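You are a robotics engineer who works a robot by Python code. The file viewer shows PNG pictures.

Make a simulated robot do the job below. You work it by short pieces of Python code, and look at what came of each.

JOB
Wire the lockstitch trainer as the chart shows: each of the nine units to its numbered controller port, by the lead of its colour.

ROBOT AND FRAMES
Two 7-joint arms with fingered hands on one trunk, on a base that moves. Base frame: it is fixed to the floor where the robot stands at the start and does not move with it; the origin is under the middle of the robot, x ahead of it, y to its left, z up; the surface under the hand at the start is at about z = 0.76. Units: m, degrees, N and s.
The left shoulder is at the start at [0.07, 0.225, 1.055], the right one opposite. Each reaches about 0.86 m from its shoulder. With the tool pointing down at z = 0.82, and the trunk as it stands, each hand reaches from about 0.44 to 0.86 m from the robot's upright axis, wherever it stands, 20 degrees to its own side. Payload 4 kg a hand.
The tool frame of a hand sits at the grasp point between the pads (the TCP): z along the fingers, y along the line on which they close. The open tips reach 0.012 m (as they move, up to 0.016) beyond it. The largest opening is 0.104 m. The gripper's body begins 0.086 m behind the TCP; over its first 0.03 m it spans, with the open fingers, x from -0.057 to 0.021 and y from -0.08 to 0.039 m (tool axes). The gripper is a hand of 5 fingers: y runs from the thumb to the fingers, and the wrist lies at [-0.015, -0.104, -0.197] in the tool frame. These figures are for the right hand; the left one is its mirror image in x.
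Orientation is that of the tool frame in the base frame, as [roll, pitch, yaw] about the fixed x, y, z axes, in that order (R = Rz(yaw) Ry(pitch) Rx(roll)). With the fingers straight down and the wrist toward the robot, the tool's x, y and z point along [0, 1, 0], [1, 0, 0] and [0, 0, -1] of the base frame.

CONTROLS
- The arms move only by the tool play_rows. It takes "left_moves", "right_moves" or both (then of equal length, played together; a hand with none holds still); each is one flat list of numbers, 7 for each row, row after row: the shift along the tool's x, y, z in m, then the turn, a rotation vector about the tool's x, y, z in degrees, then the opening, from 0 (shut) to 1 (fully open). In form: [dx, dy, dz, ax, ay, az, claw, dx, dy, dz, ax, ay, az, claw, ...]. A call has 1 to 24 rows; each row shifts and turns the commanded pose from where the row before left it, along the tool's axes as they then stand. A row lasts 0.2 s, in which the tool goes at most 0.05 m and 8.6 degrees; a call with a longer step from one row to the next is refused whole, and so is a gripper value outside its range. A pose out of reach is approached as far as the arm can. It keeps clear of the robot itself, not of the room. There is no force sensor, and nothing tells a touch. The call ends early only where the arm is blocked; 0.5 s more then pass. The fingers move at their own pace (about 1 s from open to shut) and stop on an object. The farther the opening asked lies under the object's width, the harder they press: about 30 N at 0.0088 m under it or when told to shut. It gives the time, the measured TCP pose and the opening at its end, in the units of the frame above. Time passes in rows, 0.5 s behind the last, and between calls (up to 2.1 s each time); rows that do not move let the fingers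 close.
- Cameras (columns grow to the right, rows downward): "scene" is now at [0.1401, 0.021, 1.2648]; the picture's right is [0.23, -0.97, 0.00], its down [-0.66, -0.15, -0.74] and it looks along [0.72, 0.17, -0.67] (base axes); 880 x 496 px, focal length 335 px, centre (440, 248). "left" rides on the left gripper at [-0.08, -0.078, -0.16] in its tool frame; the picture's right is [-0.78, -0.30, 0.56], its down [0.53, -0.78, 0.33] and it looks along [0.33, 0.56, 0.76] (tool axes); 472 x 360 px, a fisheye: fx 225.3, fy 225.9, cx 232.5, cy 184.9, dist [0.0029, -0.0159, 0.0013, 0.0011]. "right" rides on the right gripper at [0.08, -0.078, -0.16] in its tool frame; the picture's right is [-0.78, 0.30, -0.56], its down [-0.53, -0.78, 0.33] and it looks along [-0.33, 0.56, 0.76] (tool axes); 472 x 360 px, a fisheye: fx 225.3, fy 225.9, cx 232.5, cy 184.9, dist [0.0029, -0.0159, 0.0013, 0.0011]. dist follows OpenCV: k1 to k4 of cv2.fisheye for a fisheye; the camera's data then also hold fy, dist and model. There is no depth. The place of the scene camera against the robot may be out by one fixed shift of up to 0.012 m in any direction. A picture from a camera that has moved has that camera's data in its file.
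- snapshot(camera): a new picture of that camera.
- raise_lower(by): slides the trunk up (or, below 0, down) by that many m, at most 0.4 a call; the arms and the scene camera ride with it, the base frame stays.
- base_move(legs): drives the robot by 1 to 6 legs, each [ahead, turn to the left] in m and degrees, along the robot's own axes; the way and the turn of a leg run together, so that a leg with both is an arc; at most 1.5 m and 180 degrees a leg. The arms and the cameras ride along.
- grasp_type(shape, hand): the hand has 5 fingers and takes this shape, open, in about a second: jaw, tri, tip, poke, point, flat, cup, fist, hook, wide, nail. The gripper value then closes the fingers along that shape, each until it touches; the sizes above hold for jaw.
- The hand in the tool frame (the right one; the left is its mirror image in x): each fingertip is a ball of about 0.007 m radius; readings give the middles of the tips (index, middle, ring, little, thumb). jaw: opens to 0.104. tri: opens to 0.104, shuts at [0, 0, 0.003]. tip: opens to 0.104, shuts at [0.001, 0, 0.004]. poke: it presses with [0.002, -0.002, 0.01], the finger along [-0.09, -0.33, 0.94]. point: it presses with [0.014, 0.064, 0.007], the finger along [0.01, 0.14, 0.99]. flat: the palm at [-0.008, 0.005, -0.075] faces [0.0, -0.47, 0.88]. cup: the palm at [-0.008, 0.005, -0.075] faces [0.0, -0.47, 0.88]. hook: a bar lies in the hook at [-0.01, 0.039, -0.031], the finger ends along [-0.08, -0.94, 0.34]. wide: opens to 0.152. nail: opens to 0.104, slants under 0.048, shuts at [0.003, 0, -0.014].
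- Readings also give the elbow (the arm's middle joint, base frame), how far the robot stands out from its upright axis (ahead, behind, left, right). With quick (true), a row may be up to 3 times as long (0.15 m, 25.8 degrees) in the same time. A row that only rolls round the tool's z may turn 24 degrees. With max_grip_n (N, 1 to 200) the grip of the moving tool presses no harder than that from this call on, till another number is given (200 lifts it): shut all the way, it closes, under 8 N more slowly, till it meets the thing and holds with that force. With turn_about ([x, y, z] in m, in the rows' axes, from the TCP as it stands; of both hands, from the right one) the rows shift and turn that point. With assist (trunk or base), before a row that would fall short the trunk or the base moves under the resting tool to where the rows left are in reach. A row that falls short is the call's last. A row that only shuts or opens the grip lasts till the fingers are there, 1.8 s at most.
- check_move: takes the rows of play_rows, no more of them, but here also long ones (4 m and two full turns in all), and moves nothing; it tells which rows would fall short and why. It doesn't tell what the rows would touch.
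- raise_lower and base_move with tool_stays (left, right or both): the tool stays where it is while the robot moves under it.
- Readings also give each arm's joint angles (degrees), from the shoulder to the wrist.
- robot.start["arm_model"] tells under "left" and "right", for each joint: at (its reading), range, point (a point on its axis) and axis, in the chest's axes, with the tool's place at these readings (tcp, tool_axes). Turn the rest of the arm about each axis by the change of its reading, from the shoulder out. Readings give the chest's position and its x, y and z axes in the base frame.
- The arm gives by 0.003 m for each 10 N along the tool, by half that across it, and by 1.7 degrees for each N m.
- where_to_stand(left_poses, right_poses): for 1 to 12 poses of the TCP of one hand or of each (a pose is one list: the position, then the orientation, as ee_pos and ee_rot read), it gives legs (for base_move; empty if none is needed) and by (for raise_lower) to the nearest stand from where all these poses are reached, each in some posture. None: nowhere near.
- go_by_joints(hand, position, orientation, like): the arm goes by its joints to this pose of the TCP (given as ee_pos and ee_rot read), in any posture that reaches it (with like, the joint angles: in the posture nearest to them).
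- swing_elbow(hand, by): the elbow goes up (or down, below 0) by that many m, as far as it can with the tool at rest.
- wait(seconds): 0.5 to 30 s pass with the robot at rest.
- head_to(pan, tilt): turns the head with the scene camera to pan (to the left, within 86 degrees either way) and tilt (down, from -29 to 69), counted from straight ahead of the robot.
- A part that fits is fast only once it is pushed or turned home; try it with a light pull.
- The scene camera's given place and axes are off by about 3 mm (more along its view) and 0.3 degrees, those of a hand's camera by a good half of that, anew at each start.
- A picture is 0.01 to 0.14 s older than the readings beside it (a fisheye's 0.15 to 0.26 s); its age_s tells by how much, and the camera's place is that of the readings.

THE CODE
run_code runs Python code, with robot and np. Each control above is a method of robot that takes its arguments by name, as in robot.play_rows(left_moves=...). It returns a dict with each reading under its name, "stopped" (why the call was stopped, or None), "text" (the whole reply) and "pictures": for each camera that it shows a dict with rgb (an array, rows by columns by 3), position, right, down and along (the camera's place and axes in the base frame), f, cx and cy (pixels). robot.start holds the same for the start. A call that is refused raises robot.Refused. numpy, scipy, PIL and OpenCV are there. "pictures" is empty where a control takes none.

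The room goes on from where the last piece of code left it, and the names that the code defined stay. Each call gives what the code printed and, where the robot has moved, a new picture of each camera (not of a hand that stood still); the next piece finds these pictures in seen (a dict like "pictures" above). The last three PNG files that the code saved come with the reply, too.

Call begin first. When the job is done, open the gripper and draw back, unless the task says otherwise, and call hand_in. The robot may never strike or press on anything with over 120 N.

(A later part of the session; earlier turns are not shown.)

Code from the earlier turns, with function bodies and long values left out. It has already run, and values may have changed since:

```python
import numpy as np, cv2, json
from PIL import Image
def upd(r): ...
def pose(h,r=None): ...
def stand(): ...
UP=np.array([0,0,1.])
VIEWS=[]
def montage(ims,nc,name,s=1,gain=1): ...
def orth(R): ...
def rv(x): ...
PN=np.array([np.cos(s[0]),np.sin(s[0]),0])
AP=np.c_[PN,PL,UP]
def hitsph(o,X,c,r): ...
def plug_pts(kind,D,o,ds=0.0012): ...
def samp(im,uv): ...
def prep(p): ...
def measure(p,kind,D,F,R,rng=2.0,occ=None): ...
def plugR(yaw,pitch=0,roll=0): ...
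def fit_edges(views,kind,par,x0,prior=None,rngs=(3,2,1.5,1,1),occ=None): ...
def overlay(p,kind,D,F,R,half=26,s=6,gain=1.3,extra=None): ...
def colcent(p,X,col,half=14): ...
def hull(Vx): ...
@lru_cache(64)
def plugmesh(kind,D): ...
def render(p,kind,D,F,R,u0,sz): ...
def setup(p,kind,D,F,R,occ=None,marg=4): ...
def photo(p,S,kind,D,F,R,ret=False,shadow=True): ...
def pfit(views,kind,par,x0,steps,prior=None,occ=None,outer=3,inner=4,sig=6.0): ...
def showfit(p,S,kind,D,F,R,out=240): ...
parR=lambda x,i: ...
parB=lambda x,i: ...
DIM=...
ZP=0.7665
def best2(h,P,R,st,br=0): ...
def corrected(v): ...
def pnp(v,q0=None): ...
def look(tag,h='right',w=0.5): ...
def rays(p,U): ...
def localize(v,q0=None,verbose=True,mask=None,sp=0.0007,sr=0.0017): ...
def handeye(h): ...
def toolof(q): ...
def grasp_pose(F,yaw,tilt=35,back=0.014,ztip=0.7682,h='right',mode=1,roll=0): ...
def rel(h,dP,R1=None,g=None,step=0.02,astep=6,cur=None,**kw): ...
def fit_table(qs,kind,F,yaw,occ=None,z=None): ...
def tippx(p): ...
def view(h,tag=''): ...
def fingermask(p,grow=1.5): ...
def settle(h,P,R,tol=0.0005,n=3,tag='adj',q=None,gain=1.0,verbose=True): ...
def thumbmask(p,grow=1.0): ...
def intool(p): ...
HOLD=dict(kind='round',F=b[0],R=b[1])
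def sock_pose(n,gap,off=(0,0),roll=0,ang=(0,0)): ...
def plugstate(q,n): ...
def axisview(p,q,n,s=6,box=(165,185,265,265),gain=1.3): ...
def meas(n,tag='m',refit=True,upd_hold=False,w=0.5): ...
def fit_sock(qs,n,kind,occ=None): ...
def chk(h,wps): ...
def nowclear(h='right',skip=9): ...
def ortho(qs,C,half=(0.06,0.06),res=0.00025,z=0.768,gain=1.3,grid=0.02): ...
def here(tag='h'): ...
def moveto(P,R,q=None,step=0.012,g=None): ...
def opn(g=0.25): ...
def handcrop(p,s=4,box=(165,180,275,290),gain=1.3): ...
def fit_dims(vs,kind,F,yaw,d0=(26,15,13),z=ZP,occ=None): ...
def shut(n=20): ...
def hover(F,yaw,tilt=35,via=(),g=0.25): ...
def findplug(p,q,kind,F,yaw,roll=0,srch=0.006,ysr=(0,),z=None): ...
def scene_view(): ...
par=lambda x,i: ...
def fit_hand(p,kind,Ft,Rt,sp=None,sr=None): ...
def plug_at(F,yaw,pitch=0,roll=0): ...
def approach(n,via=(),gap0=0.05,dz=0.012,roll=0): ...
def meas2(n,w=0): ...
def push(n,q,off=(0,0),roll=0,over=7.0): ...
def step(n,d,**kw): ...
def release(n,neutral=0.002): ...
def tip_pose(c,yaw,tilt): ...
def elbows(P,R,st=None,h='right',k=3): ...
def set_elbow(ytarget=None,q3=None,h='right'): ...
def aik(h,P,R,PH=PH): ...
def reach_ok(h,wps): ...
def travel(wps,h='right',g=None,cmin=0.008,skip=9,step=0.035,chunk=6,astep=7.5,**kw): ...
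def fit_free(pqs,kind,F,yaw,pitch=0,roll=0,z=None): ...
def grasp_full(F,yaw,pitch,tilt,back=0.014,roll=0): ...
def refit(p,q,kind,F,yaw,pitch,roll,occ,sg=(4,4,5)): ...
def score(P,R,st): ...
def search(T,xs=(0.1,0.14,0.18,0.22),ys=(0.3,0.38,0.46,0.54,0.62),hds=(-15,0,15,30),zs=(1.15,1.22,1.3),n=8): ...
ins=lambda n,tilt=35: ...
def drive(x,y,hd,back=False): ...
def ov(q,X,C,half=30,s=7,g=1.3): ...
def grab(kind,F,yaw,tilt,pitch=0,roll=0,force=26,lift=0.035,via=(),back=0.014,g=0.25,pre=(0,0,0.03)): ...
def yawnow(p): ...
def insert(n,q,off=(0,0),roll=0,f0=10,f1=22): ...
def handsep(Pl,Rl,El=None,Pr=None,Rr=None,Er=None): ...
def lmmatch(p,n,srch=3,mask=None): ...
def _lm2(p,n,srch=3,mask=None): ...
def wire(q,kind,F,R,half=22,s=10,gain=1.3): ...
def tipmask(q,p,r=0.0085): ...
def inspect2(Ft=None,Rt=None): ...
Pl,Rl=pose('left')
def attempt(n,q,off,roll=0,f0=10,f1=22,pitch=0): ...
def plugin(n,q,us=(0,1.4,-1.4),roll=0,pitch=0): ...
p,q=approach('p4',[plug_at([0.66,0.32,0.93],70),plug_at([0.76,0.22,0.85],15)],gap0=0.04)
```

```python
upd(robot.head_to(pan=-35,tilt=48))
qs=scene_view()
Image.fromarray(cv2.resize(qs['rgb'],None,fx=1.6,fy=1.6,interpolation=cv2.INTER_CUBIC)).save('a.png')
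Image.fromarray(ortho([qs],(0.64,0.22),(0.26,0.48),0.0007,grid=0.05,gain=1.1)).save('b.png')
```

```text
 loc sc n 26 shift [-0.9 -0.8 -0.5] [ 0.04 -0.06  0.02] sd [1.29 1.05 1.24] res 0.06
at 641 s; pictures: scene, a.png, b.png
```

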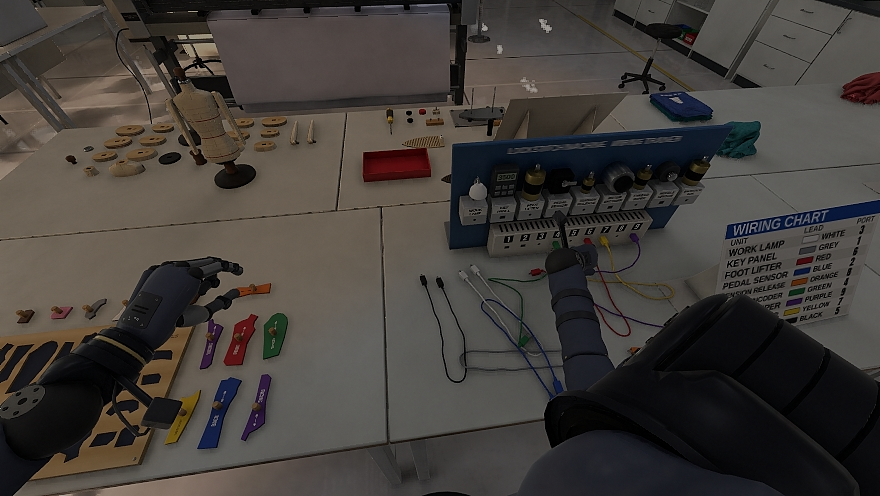

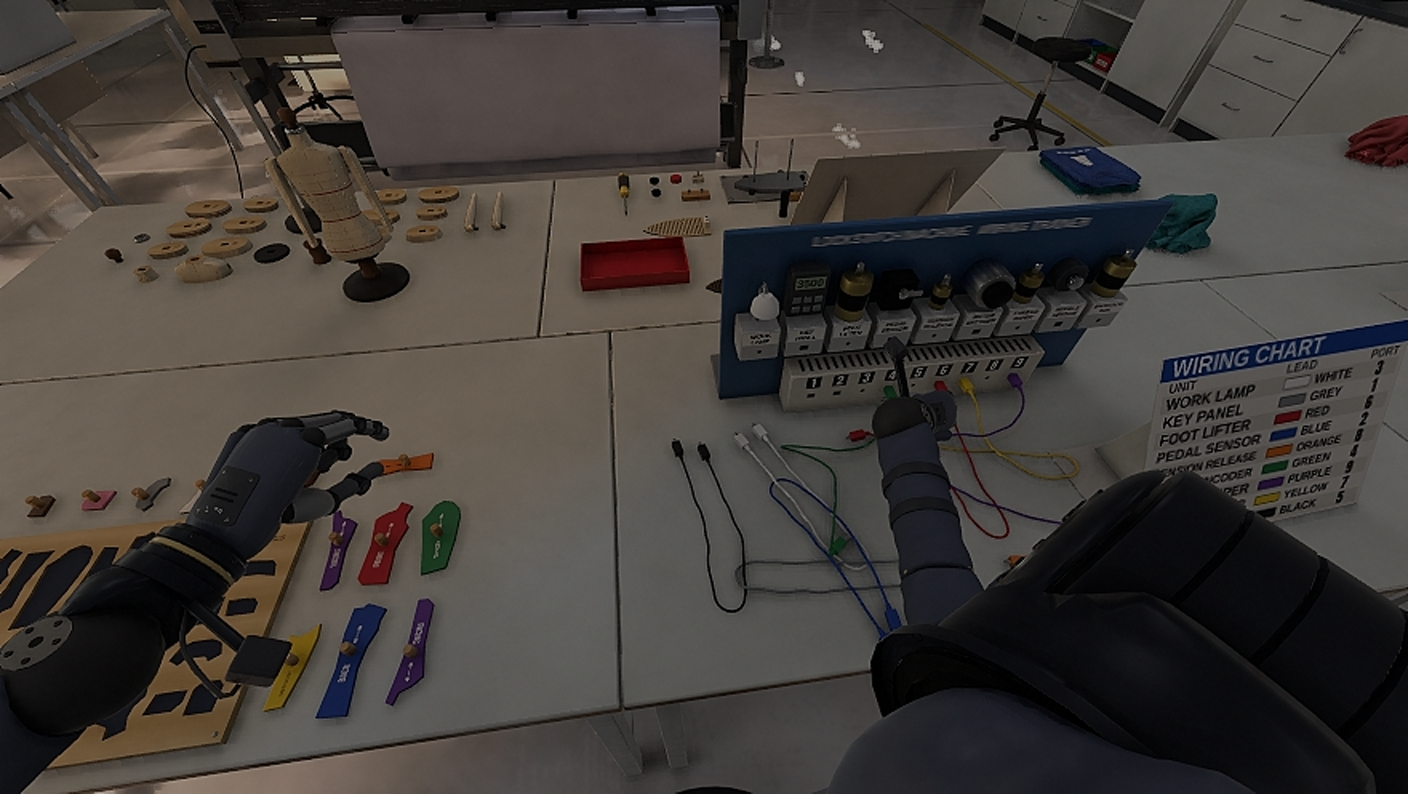

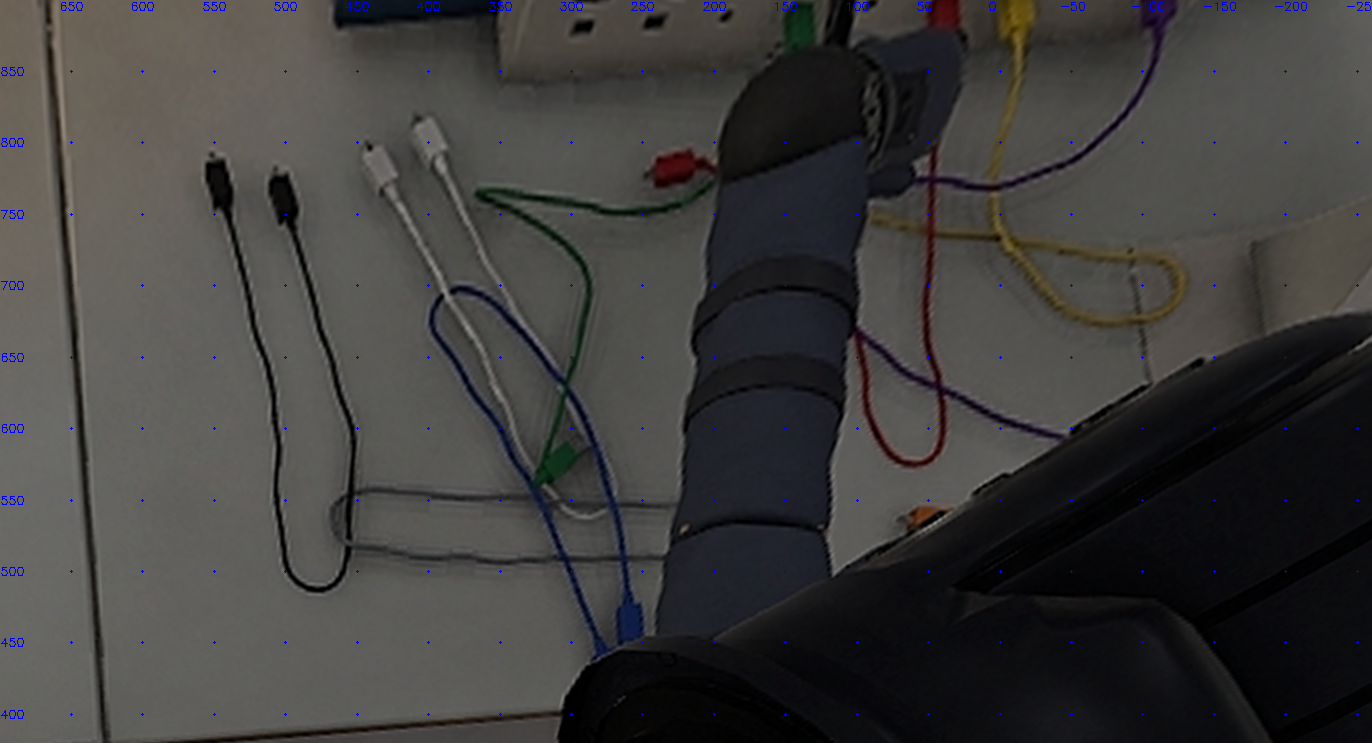

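```python
F=np.array([0.775,0.505,ZP]); yaw=12
p,q=hover(F,yaw,35,via=[tip_pose((0.74,0.19,0.89),8,35),tip_pose((0.72,0.45,0.88),12,35)])
Image.fromarray(ortho([q],(0.76,0.51),(0.07,0.08),0.0002)).save('b.png')
```

```text
travel err [ 1.5 -1.1 -0.6] q [12, 11, -16, 76, -36, -83, 140] clear (0.06, 'table', 9)
at 646 s; pictures: scene, right, b.png
```

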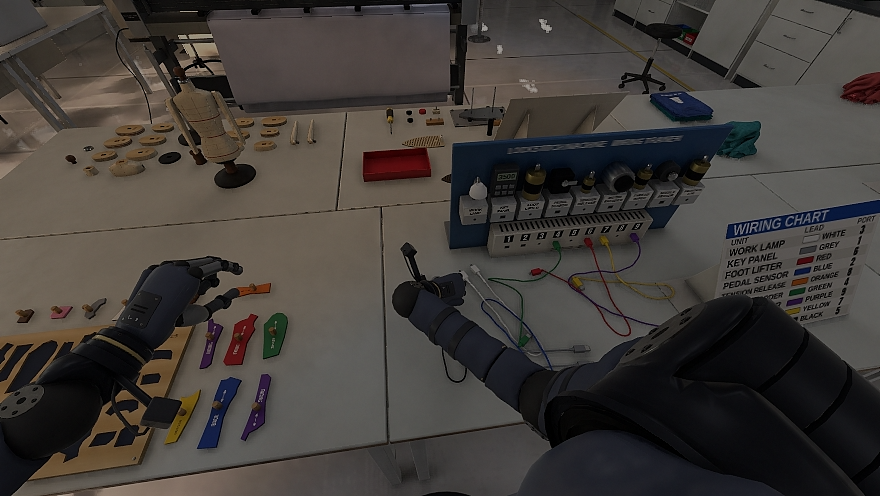

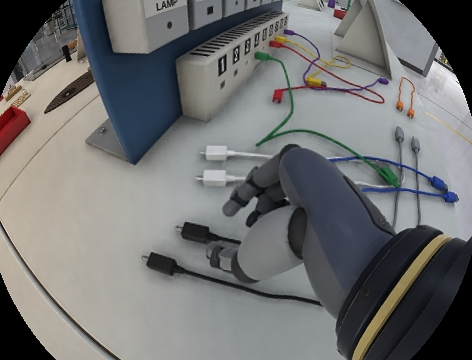

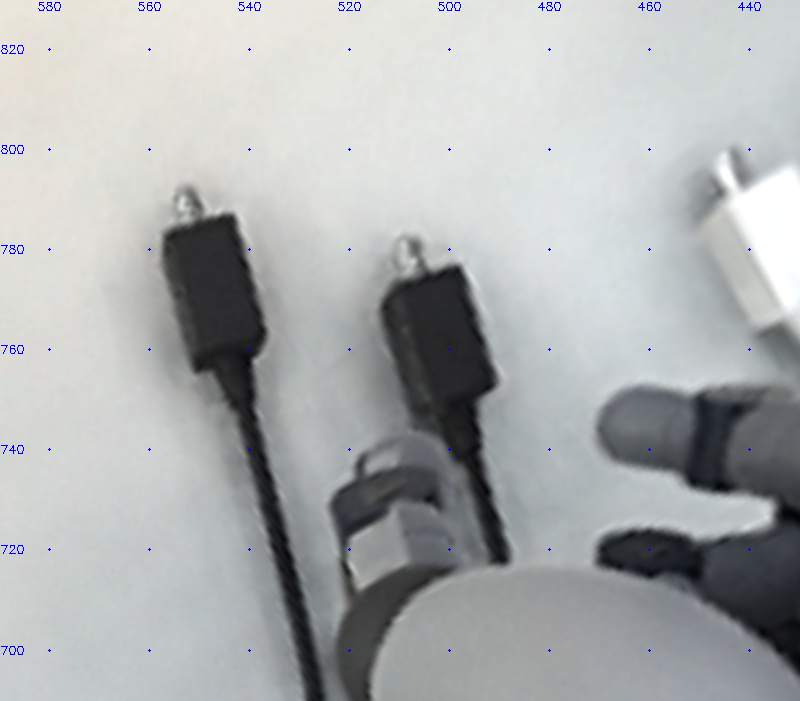

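```python
F,yaw,im=findplug(p,q,'round',(0.774,0.507),14,srch=0.003)
FA,yawA,imA=findplug(p,q,'round',(0.785,0.551),10,srch=0.003)
Image.fromarray(np.hstack([im,imA])).save('b.png')
r_=grab('round',F,yaw,35,force=10)
```

```text
plug [774.  506.2  17. ] sd [0.11 0.08 0.31] rms 1.12
 plug [784.  551.   15.6] sd [0.08 0.07 0.24] rms 1.12
 travel err [-1.2  0.7 -1.1] q [14, 12, -16, 70, -34, -76, 138] clear (0.046, 'table', 9)
 refit [773.8 505.8  17.7] rms 1.23
 off [0.5 0.3 0.5]
 shut w 0.0104 tips [0.0009 0.0106 0.0045] [ 0.0009 -0.0144  0.0029]
 refit [773.5 506.6  18.1] rms 1.45
 in hand d [ 0.4 -0.2 -0.1  0.6 -0.4  1.1] sd [0.1 0.1 0.1 0.6 0.5 0.3] rms 2.25
 hold F [10.2 -1.6 13.6]
at 653 s; pictures: scene, right, b.png, a.png
```

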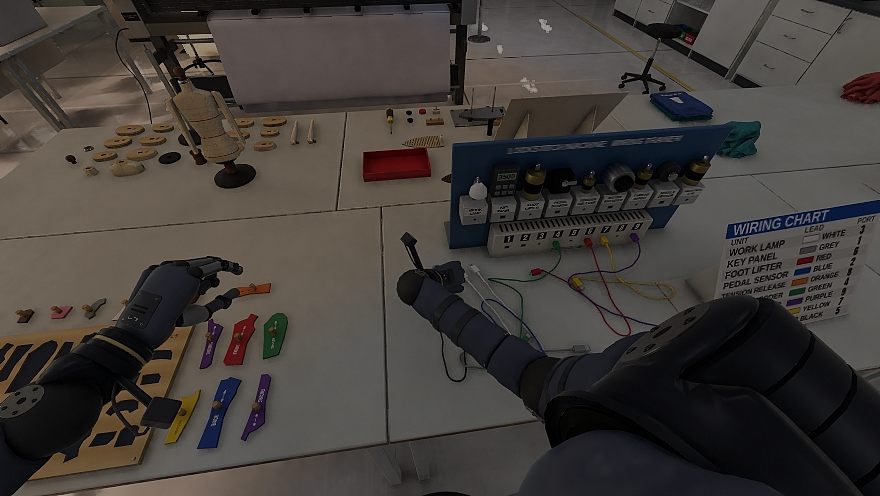

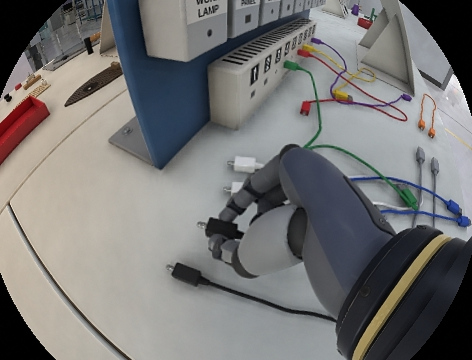

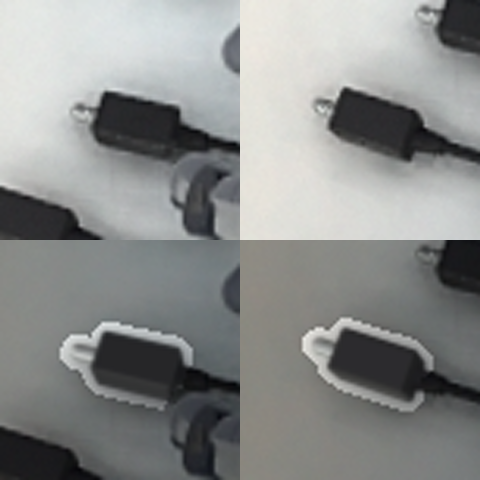

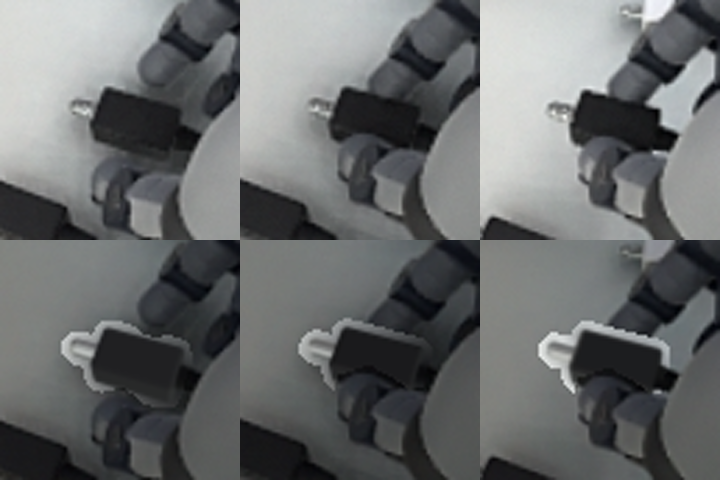

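```python
travel([plug_at((0.75,0.48,0.90),12),plug_at((0.75,0.33,0.94),6),plug_at((0.76,0.16,0.92),5)],step=0.025)
p,q=here('mid'); qs=scene_view()
Image.fromarray(ortho([qs],(0.64,0.22),(0.26,0.48),0.0007,grid=0.05,gain=1.1)).save('b.png')
```

```text
travel err [-1.2  3.5 -2.5] q [-15, 34, 25, 102, -9, -80, 118] clear (0.114, 'lamp', 10)
 loc sc n 22 shift [-0.3 -0.6 -0.2] [ 0.05 -0.03 -0.01] sd [1.33 1.04 1.22] res 0.03
at 659 s; pictures: scene, right, b.png
```

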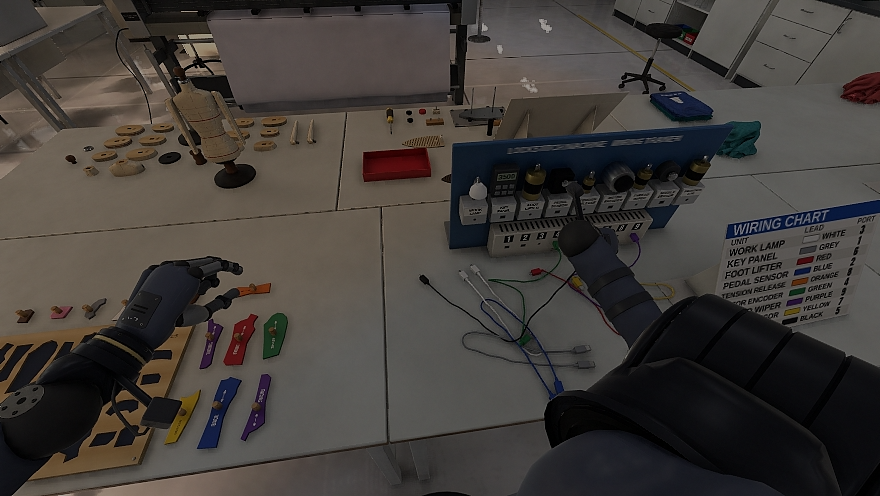

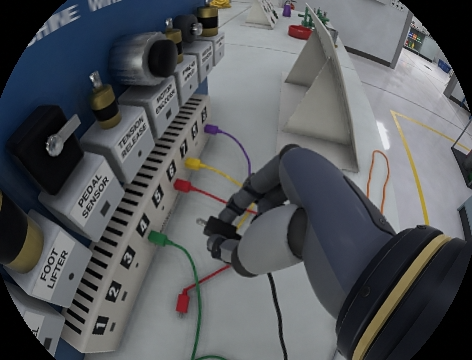

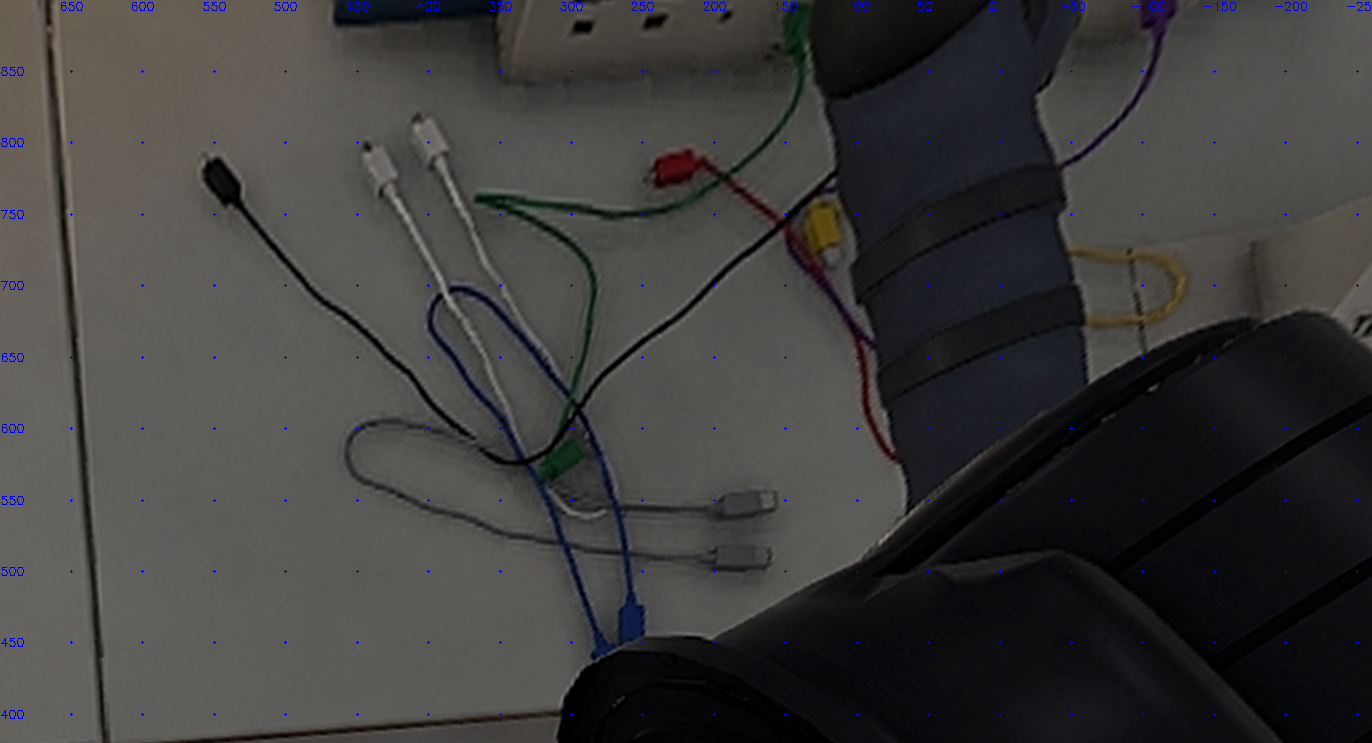

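```python
p,q=approach('p5',gap0=0.04,dz=0.02)
```

```text
travel err [-0.5 -1.4 -0.3] q [4, 36, 17, 59, -15, -53, 122] clear (0.041, 'units', 13)
 in hand d [ 0.9  0.2 -0.   0.4 -1.1 -7.9] sd [0.1 0.1 0.1 0.6 0.5 0.4] rms 2.12
 tip in/left/up [-14.4  -5.    0.4] yaw/pitch/roll [-8.  -1.1  0.6]
at 663 s; pictures: scene, right, a.png
```

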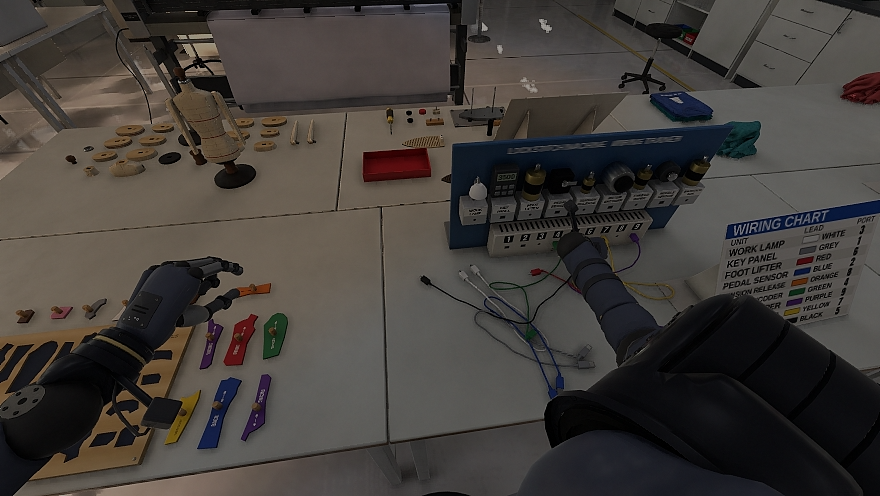

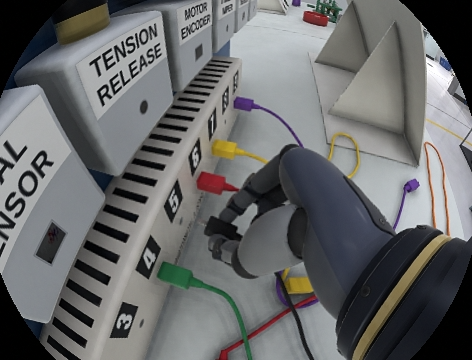

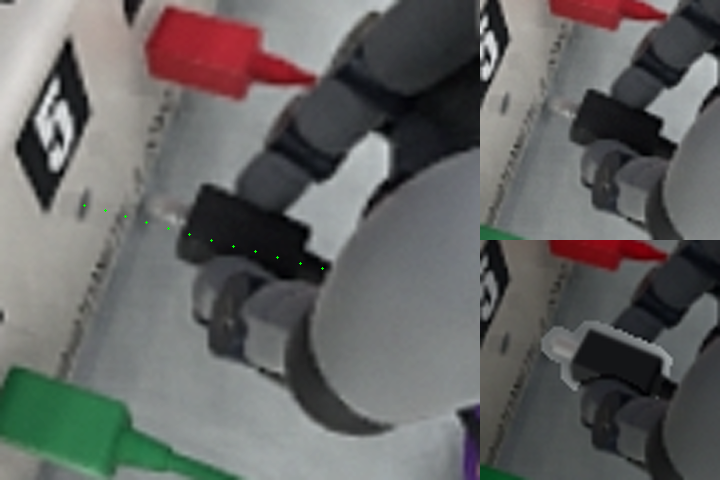

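```python
q=settle('right',*sock_pose('p5',0.010),q=q,tol=0.0015,n=2,verbose=False,gain=0.9)
c=fit_hand(VIEWS[-1],HOLD['kind'],HOLD['F'],HOLD['R']); HOLD.update(F=c[0],R=c[1]); plugstate(q,'p5')
plugin('p5',q)
```

```text
in hand d [ 0.   0.1 -0.   0.2 -1.6 -1.7] sd [0.1 0.1 0.1 0.6 0.5 0.5] rms 1.87
 tip in/left/up [-10.5  -0.7   0.1] yaw/pitch/roll [-1.5 -1.5  0.4]
try 0
 in hand d [ 0.3  0.1  0.   0.6 -0.5 -1.6] sd [0.1 0.1 0.1 0.6 0.6 0.5] rms 1.96
 tip in/left/up [-2.6  0.1 -0.2] yaw/pitch/roll [ 0.1  0.1 -0. ]
  blocked -0:-1.0/-1.0(-0.2,0.1) 2:0.8/1.0(0.5,-0.3) 5:2.7/1.9(-0.3,-0.1) 7:3.0/1.9(-0.4,-0.3) slip [-1.1  0.3 -1.7]
try 1.4
 in hand d [-0.2  0.1 -0.   0.3 -0.8 -3.9] sd [0.1 0.1 0.1 0.6 0.6 0.4] rms 1.92
 tip in/left/up [-3.2  0.5  1.4] yaw/pitch/roll [ 0.1 -0.  -0.1]
  ok -1:-1.7/-1.1(0.5,1.1) 2:1.2/1.5(0.2,1.6) 4:2.5/2.3(0.4,0.9) 7:6.1/3.5(0.2,2.0) 10:7.7/6.8(0.1,0.7) 14:9.9/8.1(-0.3,0.7) 16:10.1/9.6(-0.2,0.2) 18:10.9/11.7(-0.0,-0.6) 20:11.3/11.7(-0.3,-0.7) slip [ 0.8 -0.6 -9.5]
 pull: cmd 6.8 hand 4.9 plug 6.5 (was 11.7)
RESULT p5 loose
at 704 s; pictures: scene, right, b.png
```

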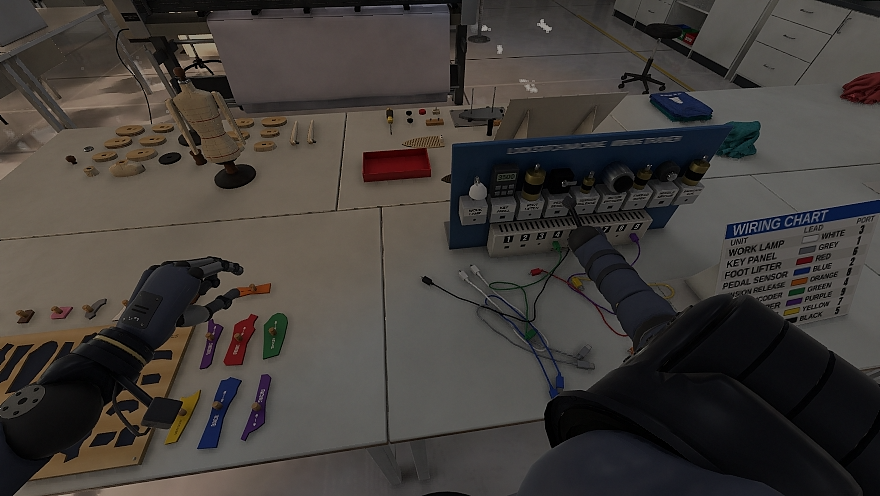

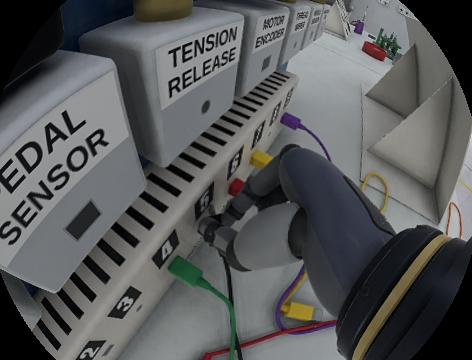

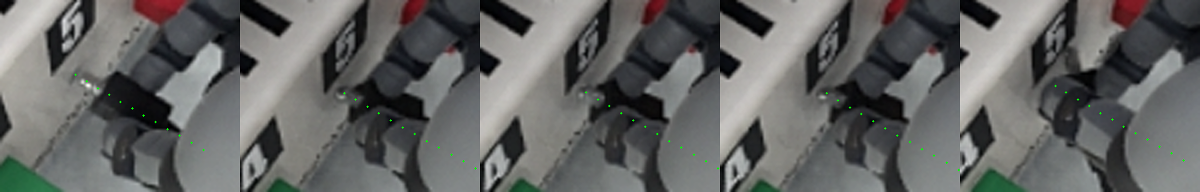

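```python
p,q=here('x'); print(p['w'],p['tips'])
N=len(VIEWS); print([ (i,VIEWS[i].get('tag')) for i in range(N-22,N)])
ims=[np.clip(cv2.resize(VIEWS[i]['rgb'][180:290,170:290],None,fx=3,fy=3,interpolation=cv2.INTER_CUBIC).astype(float)*1.6,0,255).astype(np.uint8) for i in range(N-12,N)]
montage(ims,4,'a.png')
```

```text
0.0058 [[0.001, 0.0077, 0.0032], [-0.0077, -0.0029, -0.0589], [-0.025, -0.004, -0.066], [-0.0371, -0.0047, -0.0696], [0.007, -0.009, 0.0019]]
[(216, 'adj'), (217, 'adj'), (218, 'm'), (219, 'm'), (220, 'm'), (221, 'm'), (222, 'pre'), (223, 'adj'), (224, 'adj'), (225, 'adj'), (226, 'adj'), (227, 'm'), (228, 'm'), (229, 'm'), (230, 'm'), (231, 'm'), (232, 'm'), (233, 'm'), (234, 'm'), (235, 'm'), (236, 'm'), (237, 'x')]
at 705 s; pictures: scene, a.png
```

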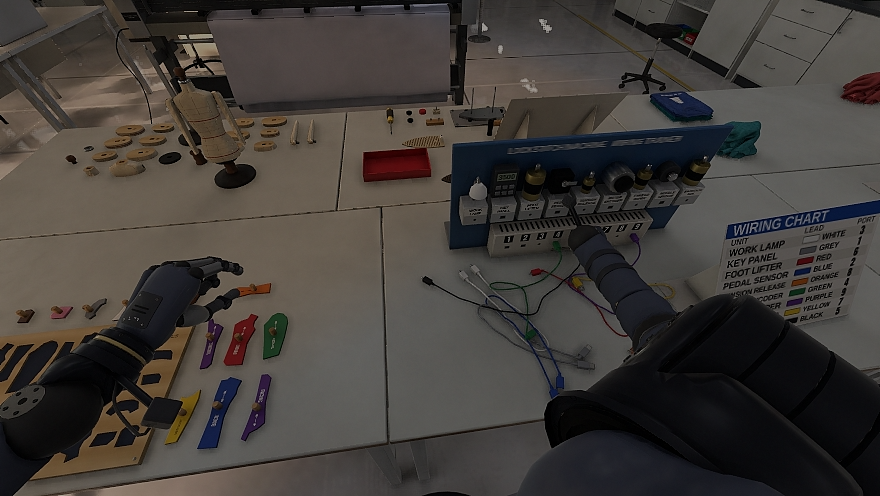

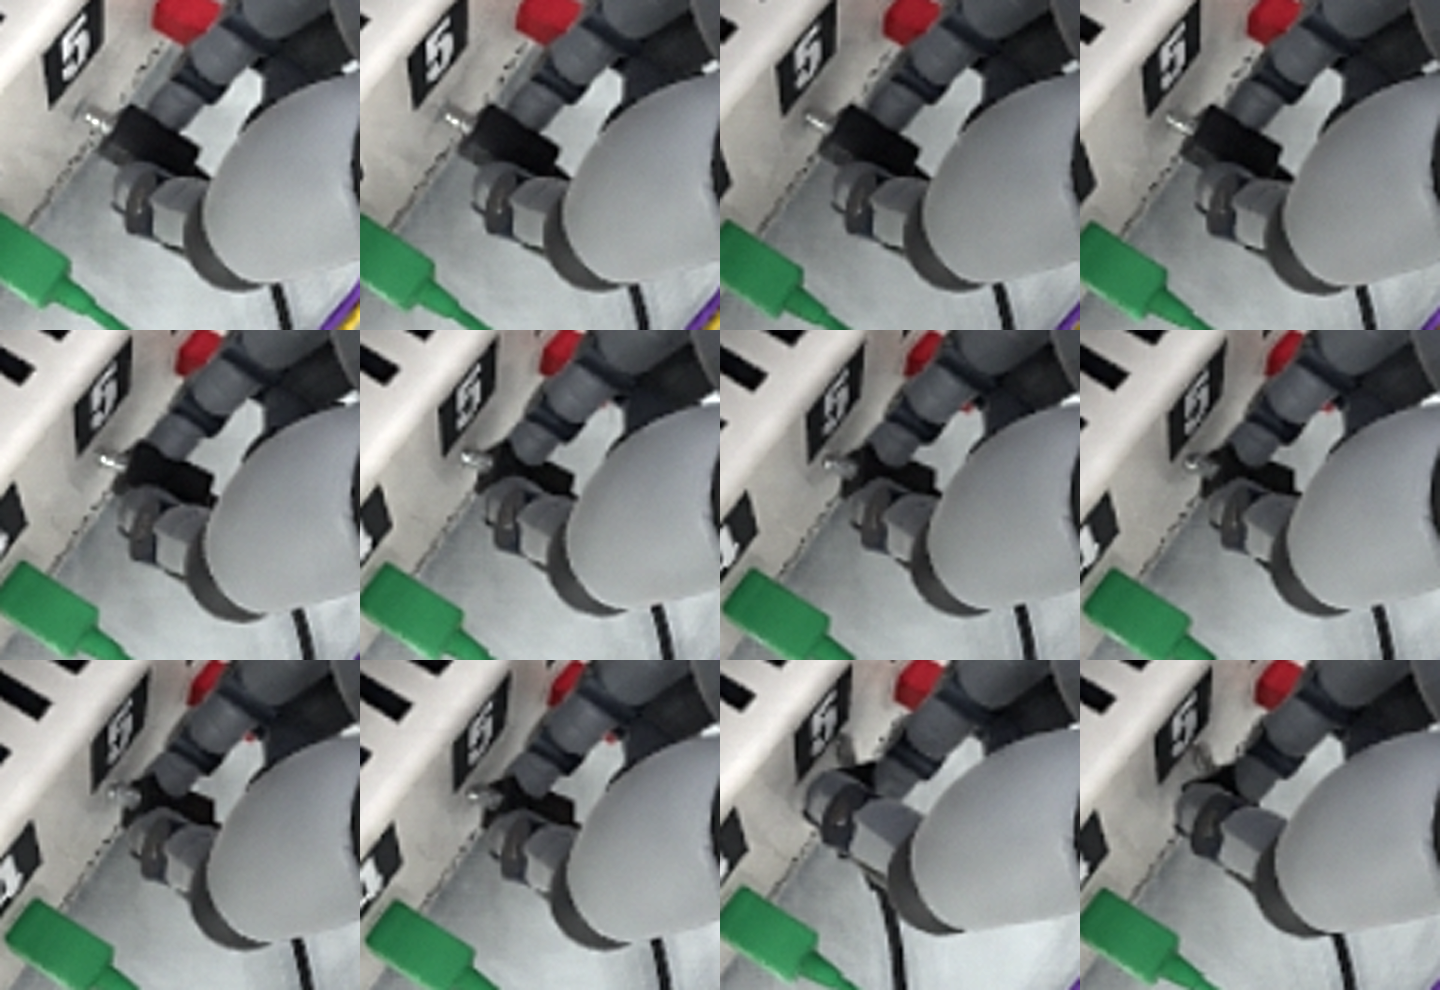

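```python
rel('right',-PN*0.03,step=0.006,max_grip_n=10)
p,q=here('x'); print(p['w'],p['tips'])
ims=[axisview(p,q,'p5',6,(160,170,280,290))]
for i in (222,223):
    v=VIEWS[i]; qq=localize(v,verbose=False,mask=fingermask(v).astype(np.uint8)); 
    ims.append(axisview(v,qq,'p5',12,(175,190,235,250)))
montage(ims,3,'a.png',0.7)
```

```text
0.0072 [[0.0013, 0.0075, 0.0037], [-0.0075, -0.0031, -0.0569], [-0.0252, -0.0052, -0.0638], [-0.037, -0.0059, -0.0696], [0.001, -0.0124, 0.0032]]
at 707 s; pictures: scene, right, a.png
```

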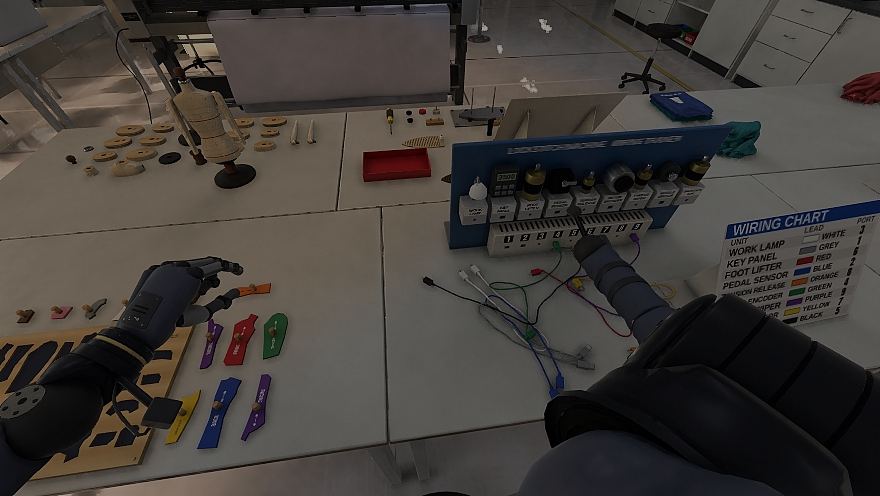

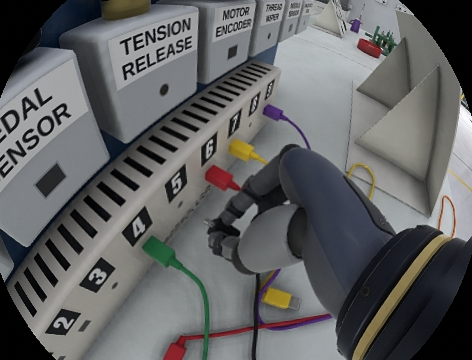

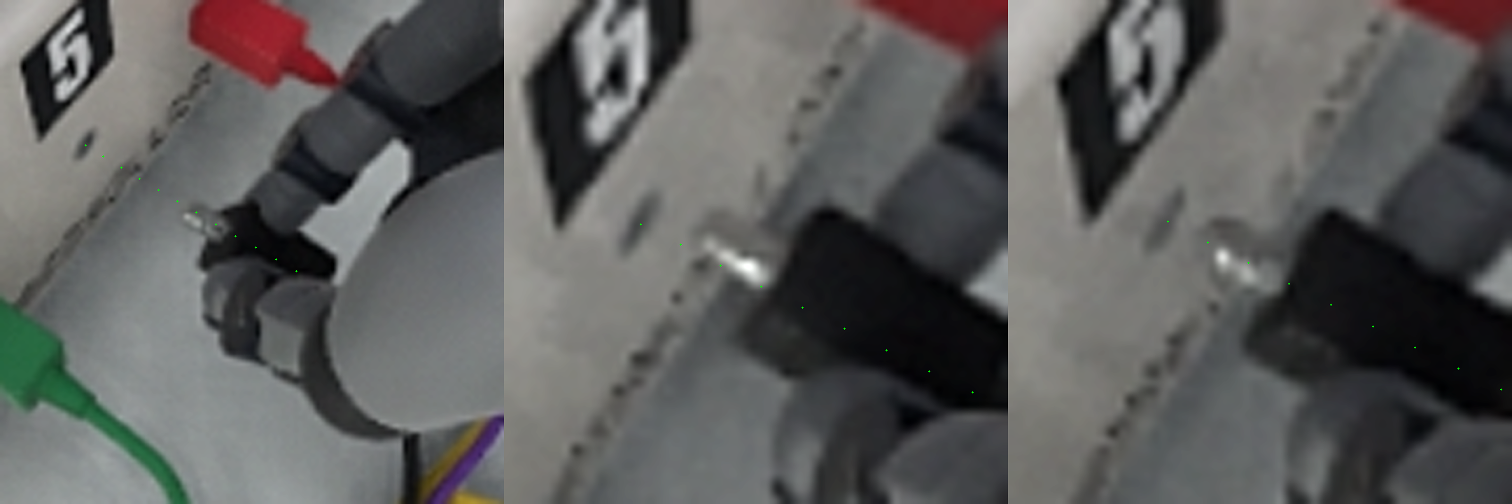

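```python
qs=scene_view()
Image.fromarray(ortho([qs],(0.66,0.28),(0.22,0.32),0.0005,grid=0.05,gain=1.3)).save('b.png')
Image.fromarray(ortho([q],(0.76,0.15),(0.11,0.14),0.0003,grid=0.02)).save('a.png')
print(toolof(q))
```

```text
loc sc n 27 shift [-0.3 -0.2 -0.6] [ 0.01 -0.04 -0.01] sd [1.26 1.02 1.18] res 0.06
(array([0.8136, 0.1099, 0.8146]), array([[ 0.8181,  0.3028,  0.4888],
       [ 0.276 , -0.9526,  0.1282],
       [ 0.5045,  0.0301, -0.8629]]))
at 707 s; pictures: b.png, a.png
```

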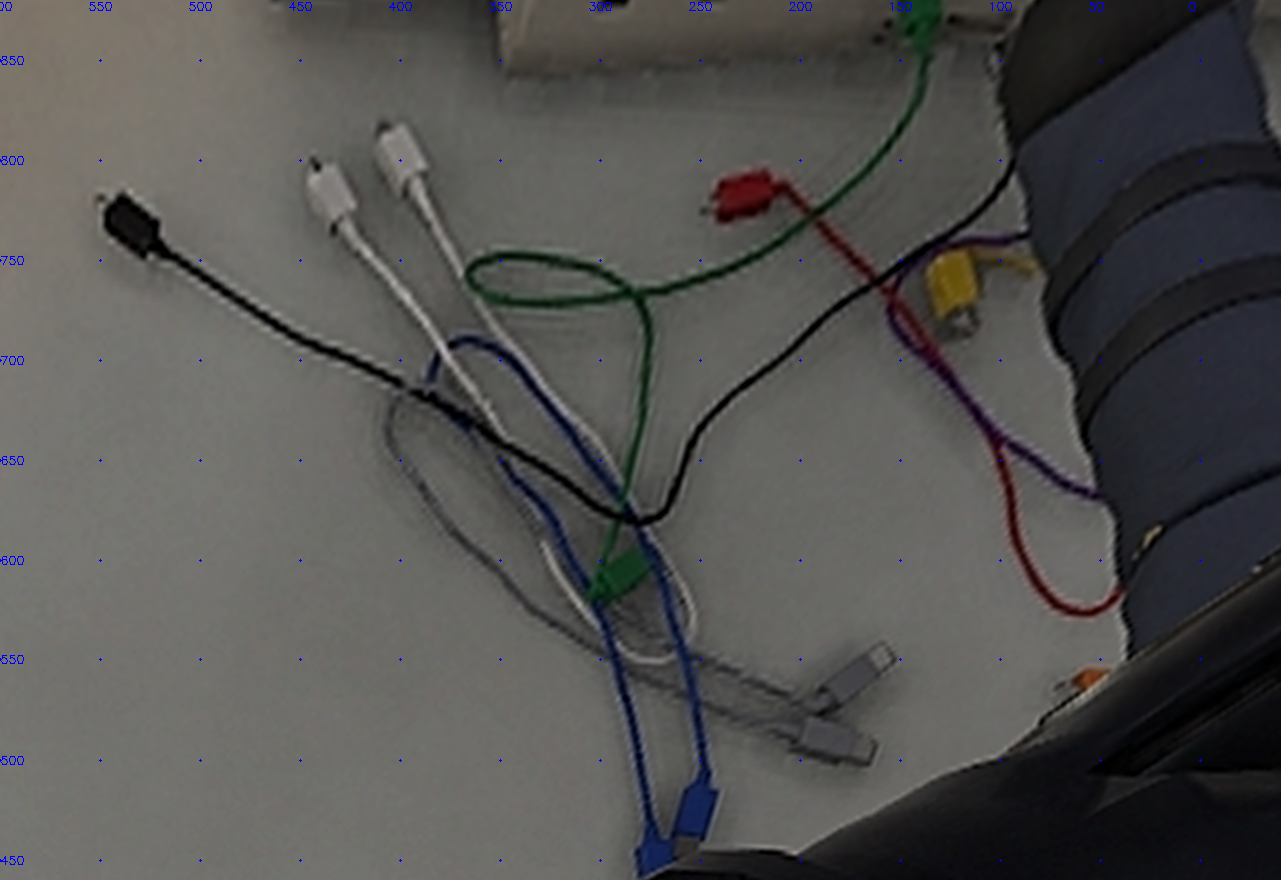

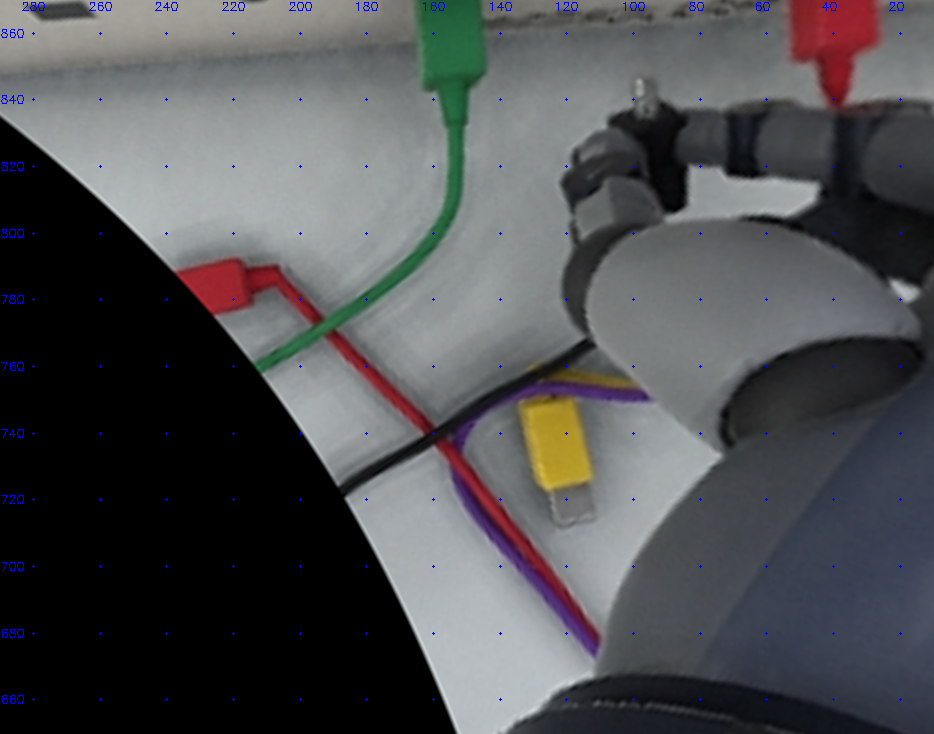

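```python
P,R=tip_pose((0.805,0.108,0.80),0,35)
travel([(P,R)],step=0.01)
P2,R2=tip_pose((0.805,0.108,0.774),-5,35)
travel([(P2,R2)],step=0.007)
p,q=here('x'); i0=handcrop(p,4)
opn(0.25); upd(robot.wait(seconds=0.5))
rel('right',UP*0.025-PN*0.02,step=0.01)
p,q=here('x')
montage([i0,handcrop(p,4)],2,'a.png')
Image.fromarray(ortho([q],(0.80,0.11),(0.06,0.07),0.0002)).save('b.png')
```

```text
travel err [ 2.   0.  -0.6] q [1, 34, 18, 62, -16, -55, 124] clear (0.054, 'units', 13)
 travel err [-0.6 -0.5  1.8] q [5, 32, 18, 54, -22, -54, 131] clear (0.039, 'table', 9)
at 715 s; pictures: scene, right, a.png, b.png
```

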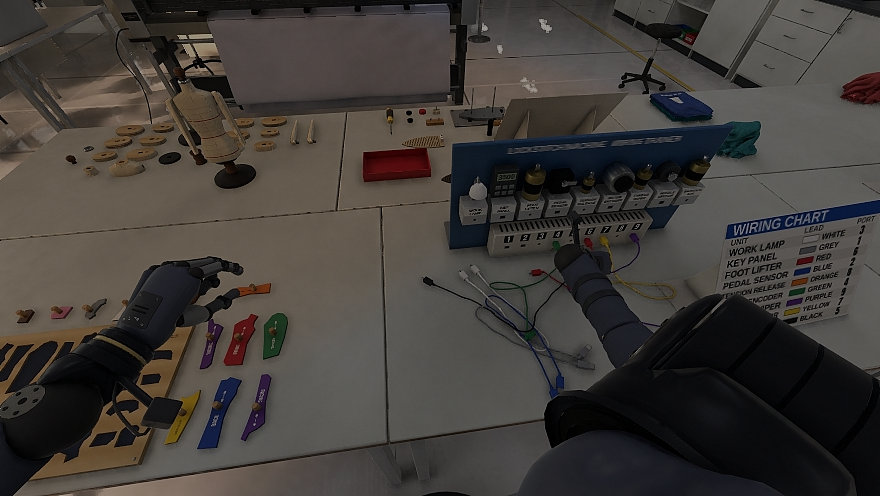

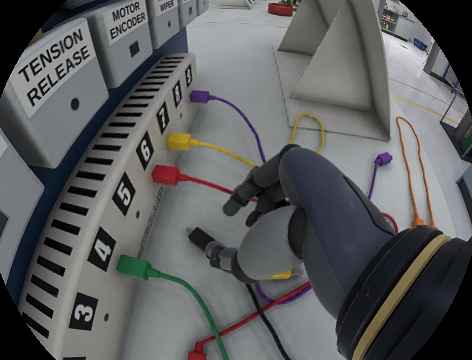

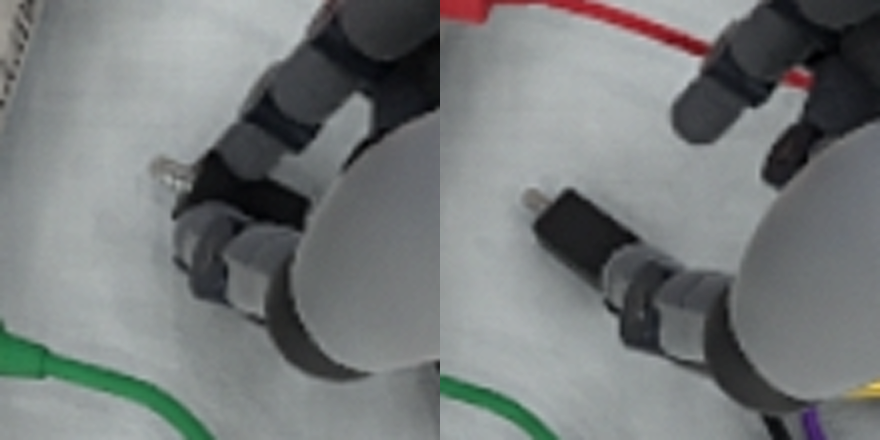

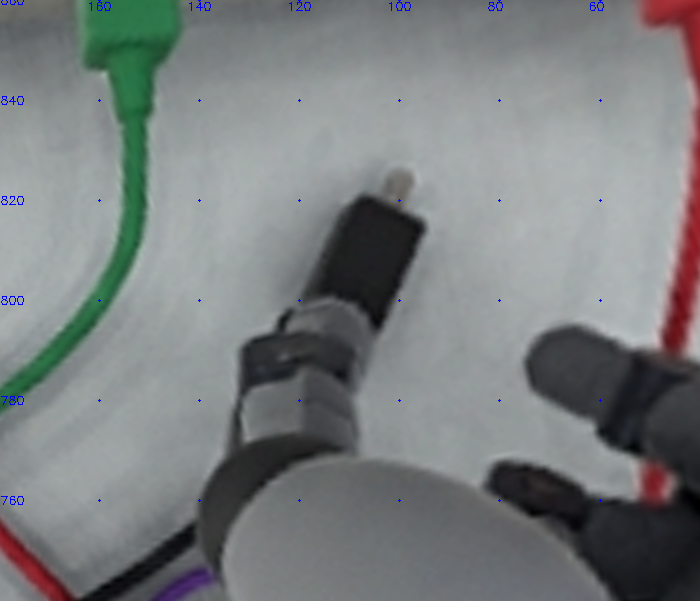

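```python
import time
for i in range(205,240):
    v=VIEWS[i]
    if 'tips' in v: 
        t=np.array(v['tips']); print(i,v['tag'],v['w'],t[0]*1000,t[4]*1000,np.round((t[0]-t[4])*1000,1))
```

```text
205 after_p4 0.0262 [ 0.  19.5  4.5] [ -0.1 -20.    3.4] [ 0.1 39.5  1.1]
207 hov 0.0266 [ 0.  19.5  4.5] [  1.  -20.6   2.5] [-1.  40.1  2. ]
208 h 0.0266 [ 0.  19.5  4.5] [  1.  -20.6   2.5] [-1.  40.1  2. ]
209 down 0.0267 [ 0.  19.5  4.5] [  1.  -20.6   2.5] [-1.  40.1  2. ]
210 closed 0.0127 [ 0.9 10.6  4.5] [  0.7 -14.9   3. ] [ 0.2 25.5  1.5]
211 lift 0.0126 [ 0.9 10.6  4.5] [  0.7 -14.9   3. ] [ 0.2 25.5  1.5]
212 mid 0.0103 [ 0.9 10.6  4.5] [  0.7 -14.9   3. ] [ 0.2 25.5  1.5]
214 pre 0.0123 [ 0.9 10.6  4.5] [  1.2 -15.7   1.9] [-0.3 26.3  2.6]
215 adj 0.0123 [ 0.9 10.6  4.5] [  1.2 -15.7   1.9] [-0.3 26.3  2.6]
216 adj 0.0123 [ 0.9 10.6  4.5] [  1.2 -15.7   1.9] [-0.3 26.3  2.6]
217 adj 0.0119 [ 1.6 10.5  4.5] [  0.9 -16.2   2.6] [ 0.7 26.7  1.9]
218 m 0.0122 [ 1.4 11.2  3.1] [  1.3 -15.5   3.3] [ 0.1 26.7 -0.2]
219 m 0.0112 [1.3 9.6 3.4] [  1.6 -16.2   3.4] [-0.3 25.8  0. ]
220 m 0.0112 [1.3 9.6 3.4] [ -0.4 -14.6   3.2] [ 1.7 24.2  0.2]
221 m 0.0111 [1.3 9.6 3.4] [ -0.4 -14.6   3.2] [ 1.7 24.2  0.2]
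222 pre 0.0123 [ 0.9 10.8  3.9] [  1.9 -15.2   2.8] [-1.  26.   1.1]
223 adj 0.0133 [ 0.9 10.8  3.9] [  1.  -15.4   3.5] [-0.1 26.2  0.4]
224 adj 0.0133 [ 0.9 10.8  3.9] [  1.  -15.4   3.5] [-0.1 26.2  0.4]
225 adj 0.0132 [ 0.9 10.8  3.9] [  1.  -15.4   3.5] [-0.1 26.2  0.4]
226 adj 0.0121 [ 0.9 10.8  3.9] [  1.  -15.4   3.5] [-0.1 26.2  0.4]
227 m 0.0121 [ 0.9 10.8  3.9] [  1.  -15.4   3.5] [-0.1 26.2  0.4]
228 m 0.0122 [ 0.9 10.8  3.9] [  1.  -15.4   3.5] [-0.1 26.2  0.4]
229 m 0.0131 [ 0.9 10.8  3.9] [ -0.1 -15.3   3.2] [ 1.  26.1  0.7]
230 m 0.0115 [1.3 9.3 3.3] [ 1.3 -9.8  1.7] [ 0.  19.1  1.6]
231 m 0.0078 [2.5 8.1 4.4] [-0.4 -9.5  1.4] [ 2.9 17.6  3. ]
232 m 0.007 [1.2 6.9 3.4] [-1.9 -8.8  1.8] [ 3.1 15.7  1.6]
233 m 0.0071 [1.2 6.9 3.4] [-1.8 -9.2  1.5] [ 3.  16.1  1.9]
234 m 0.0074 [1.2 6.9 3.4] [-1.8 -9.2  1.5] [ 3.  16.1  1.9]
235 m 0.007 [1.2 6.9 3.4] [-2.2 -8.9  1.7] [ 3.4 15.8  1.7]
236 m 0.0064 [1.9 4.7 3.6] [14.  -7.1  0.9] [-12.1  11.8   2.7]
237 x 0.0058 [1.  7.7 3.2] [ 7.  -9.   1.9] [-6.  16.7  1.3]
238 x 0.0072 [1.3 7.5 3.7] [  1.  -12.4   3.2] [ 0.3 19.9  0.5]
at 715 s; pictures: none, as the robot has not moved
```

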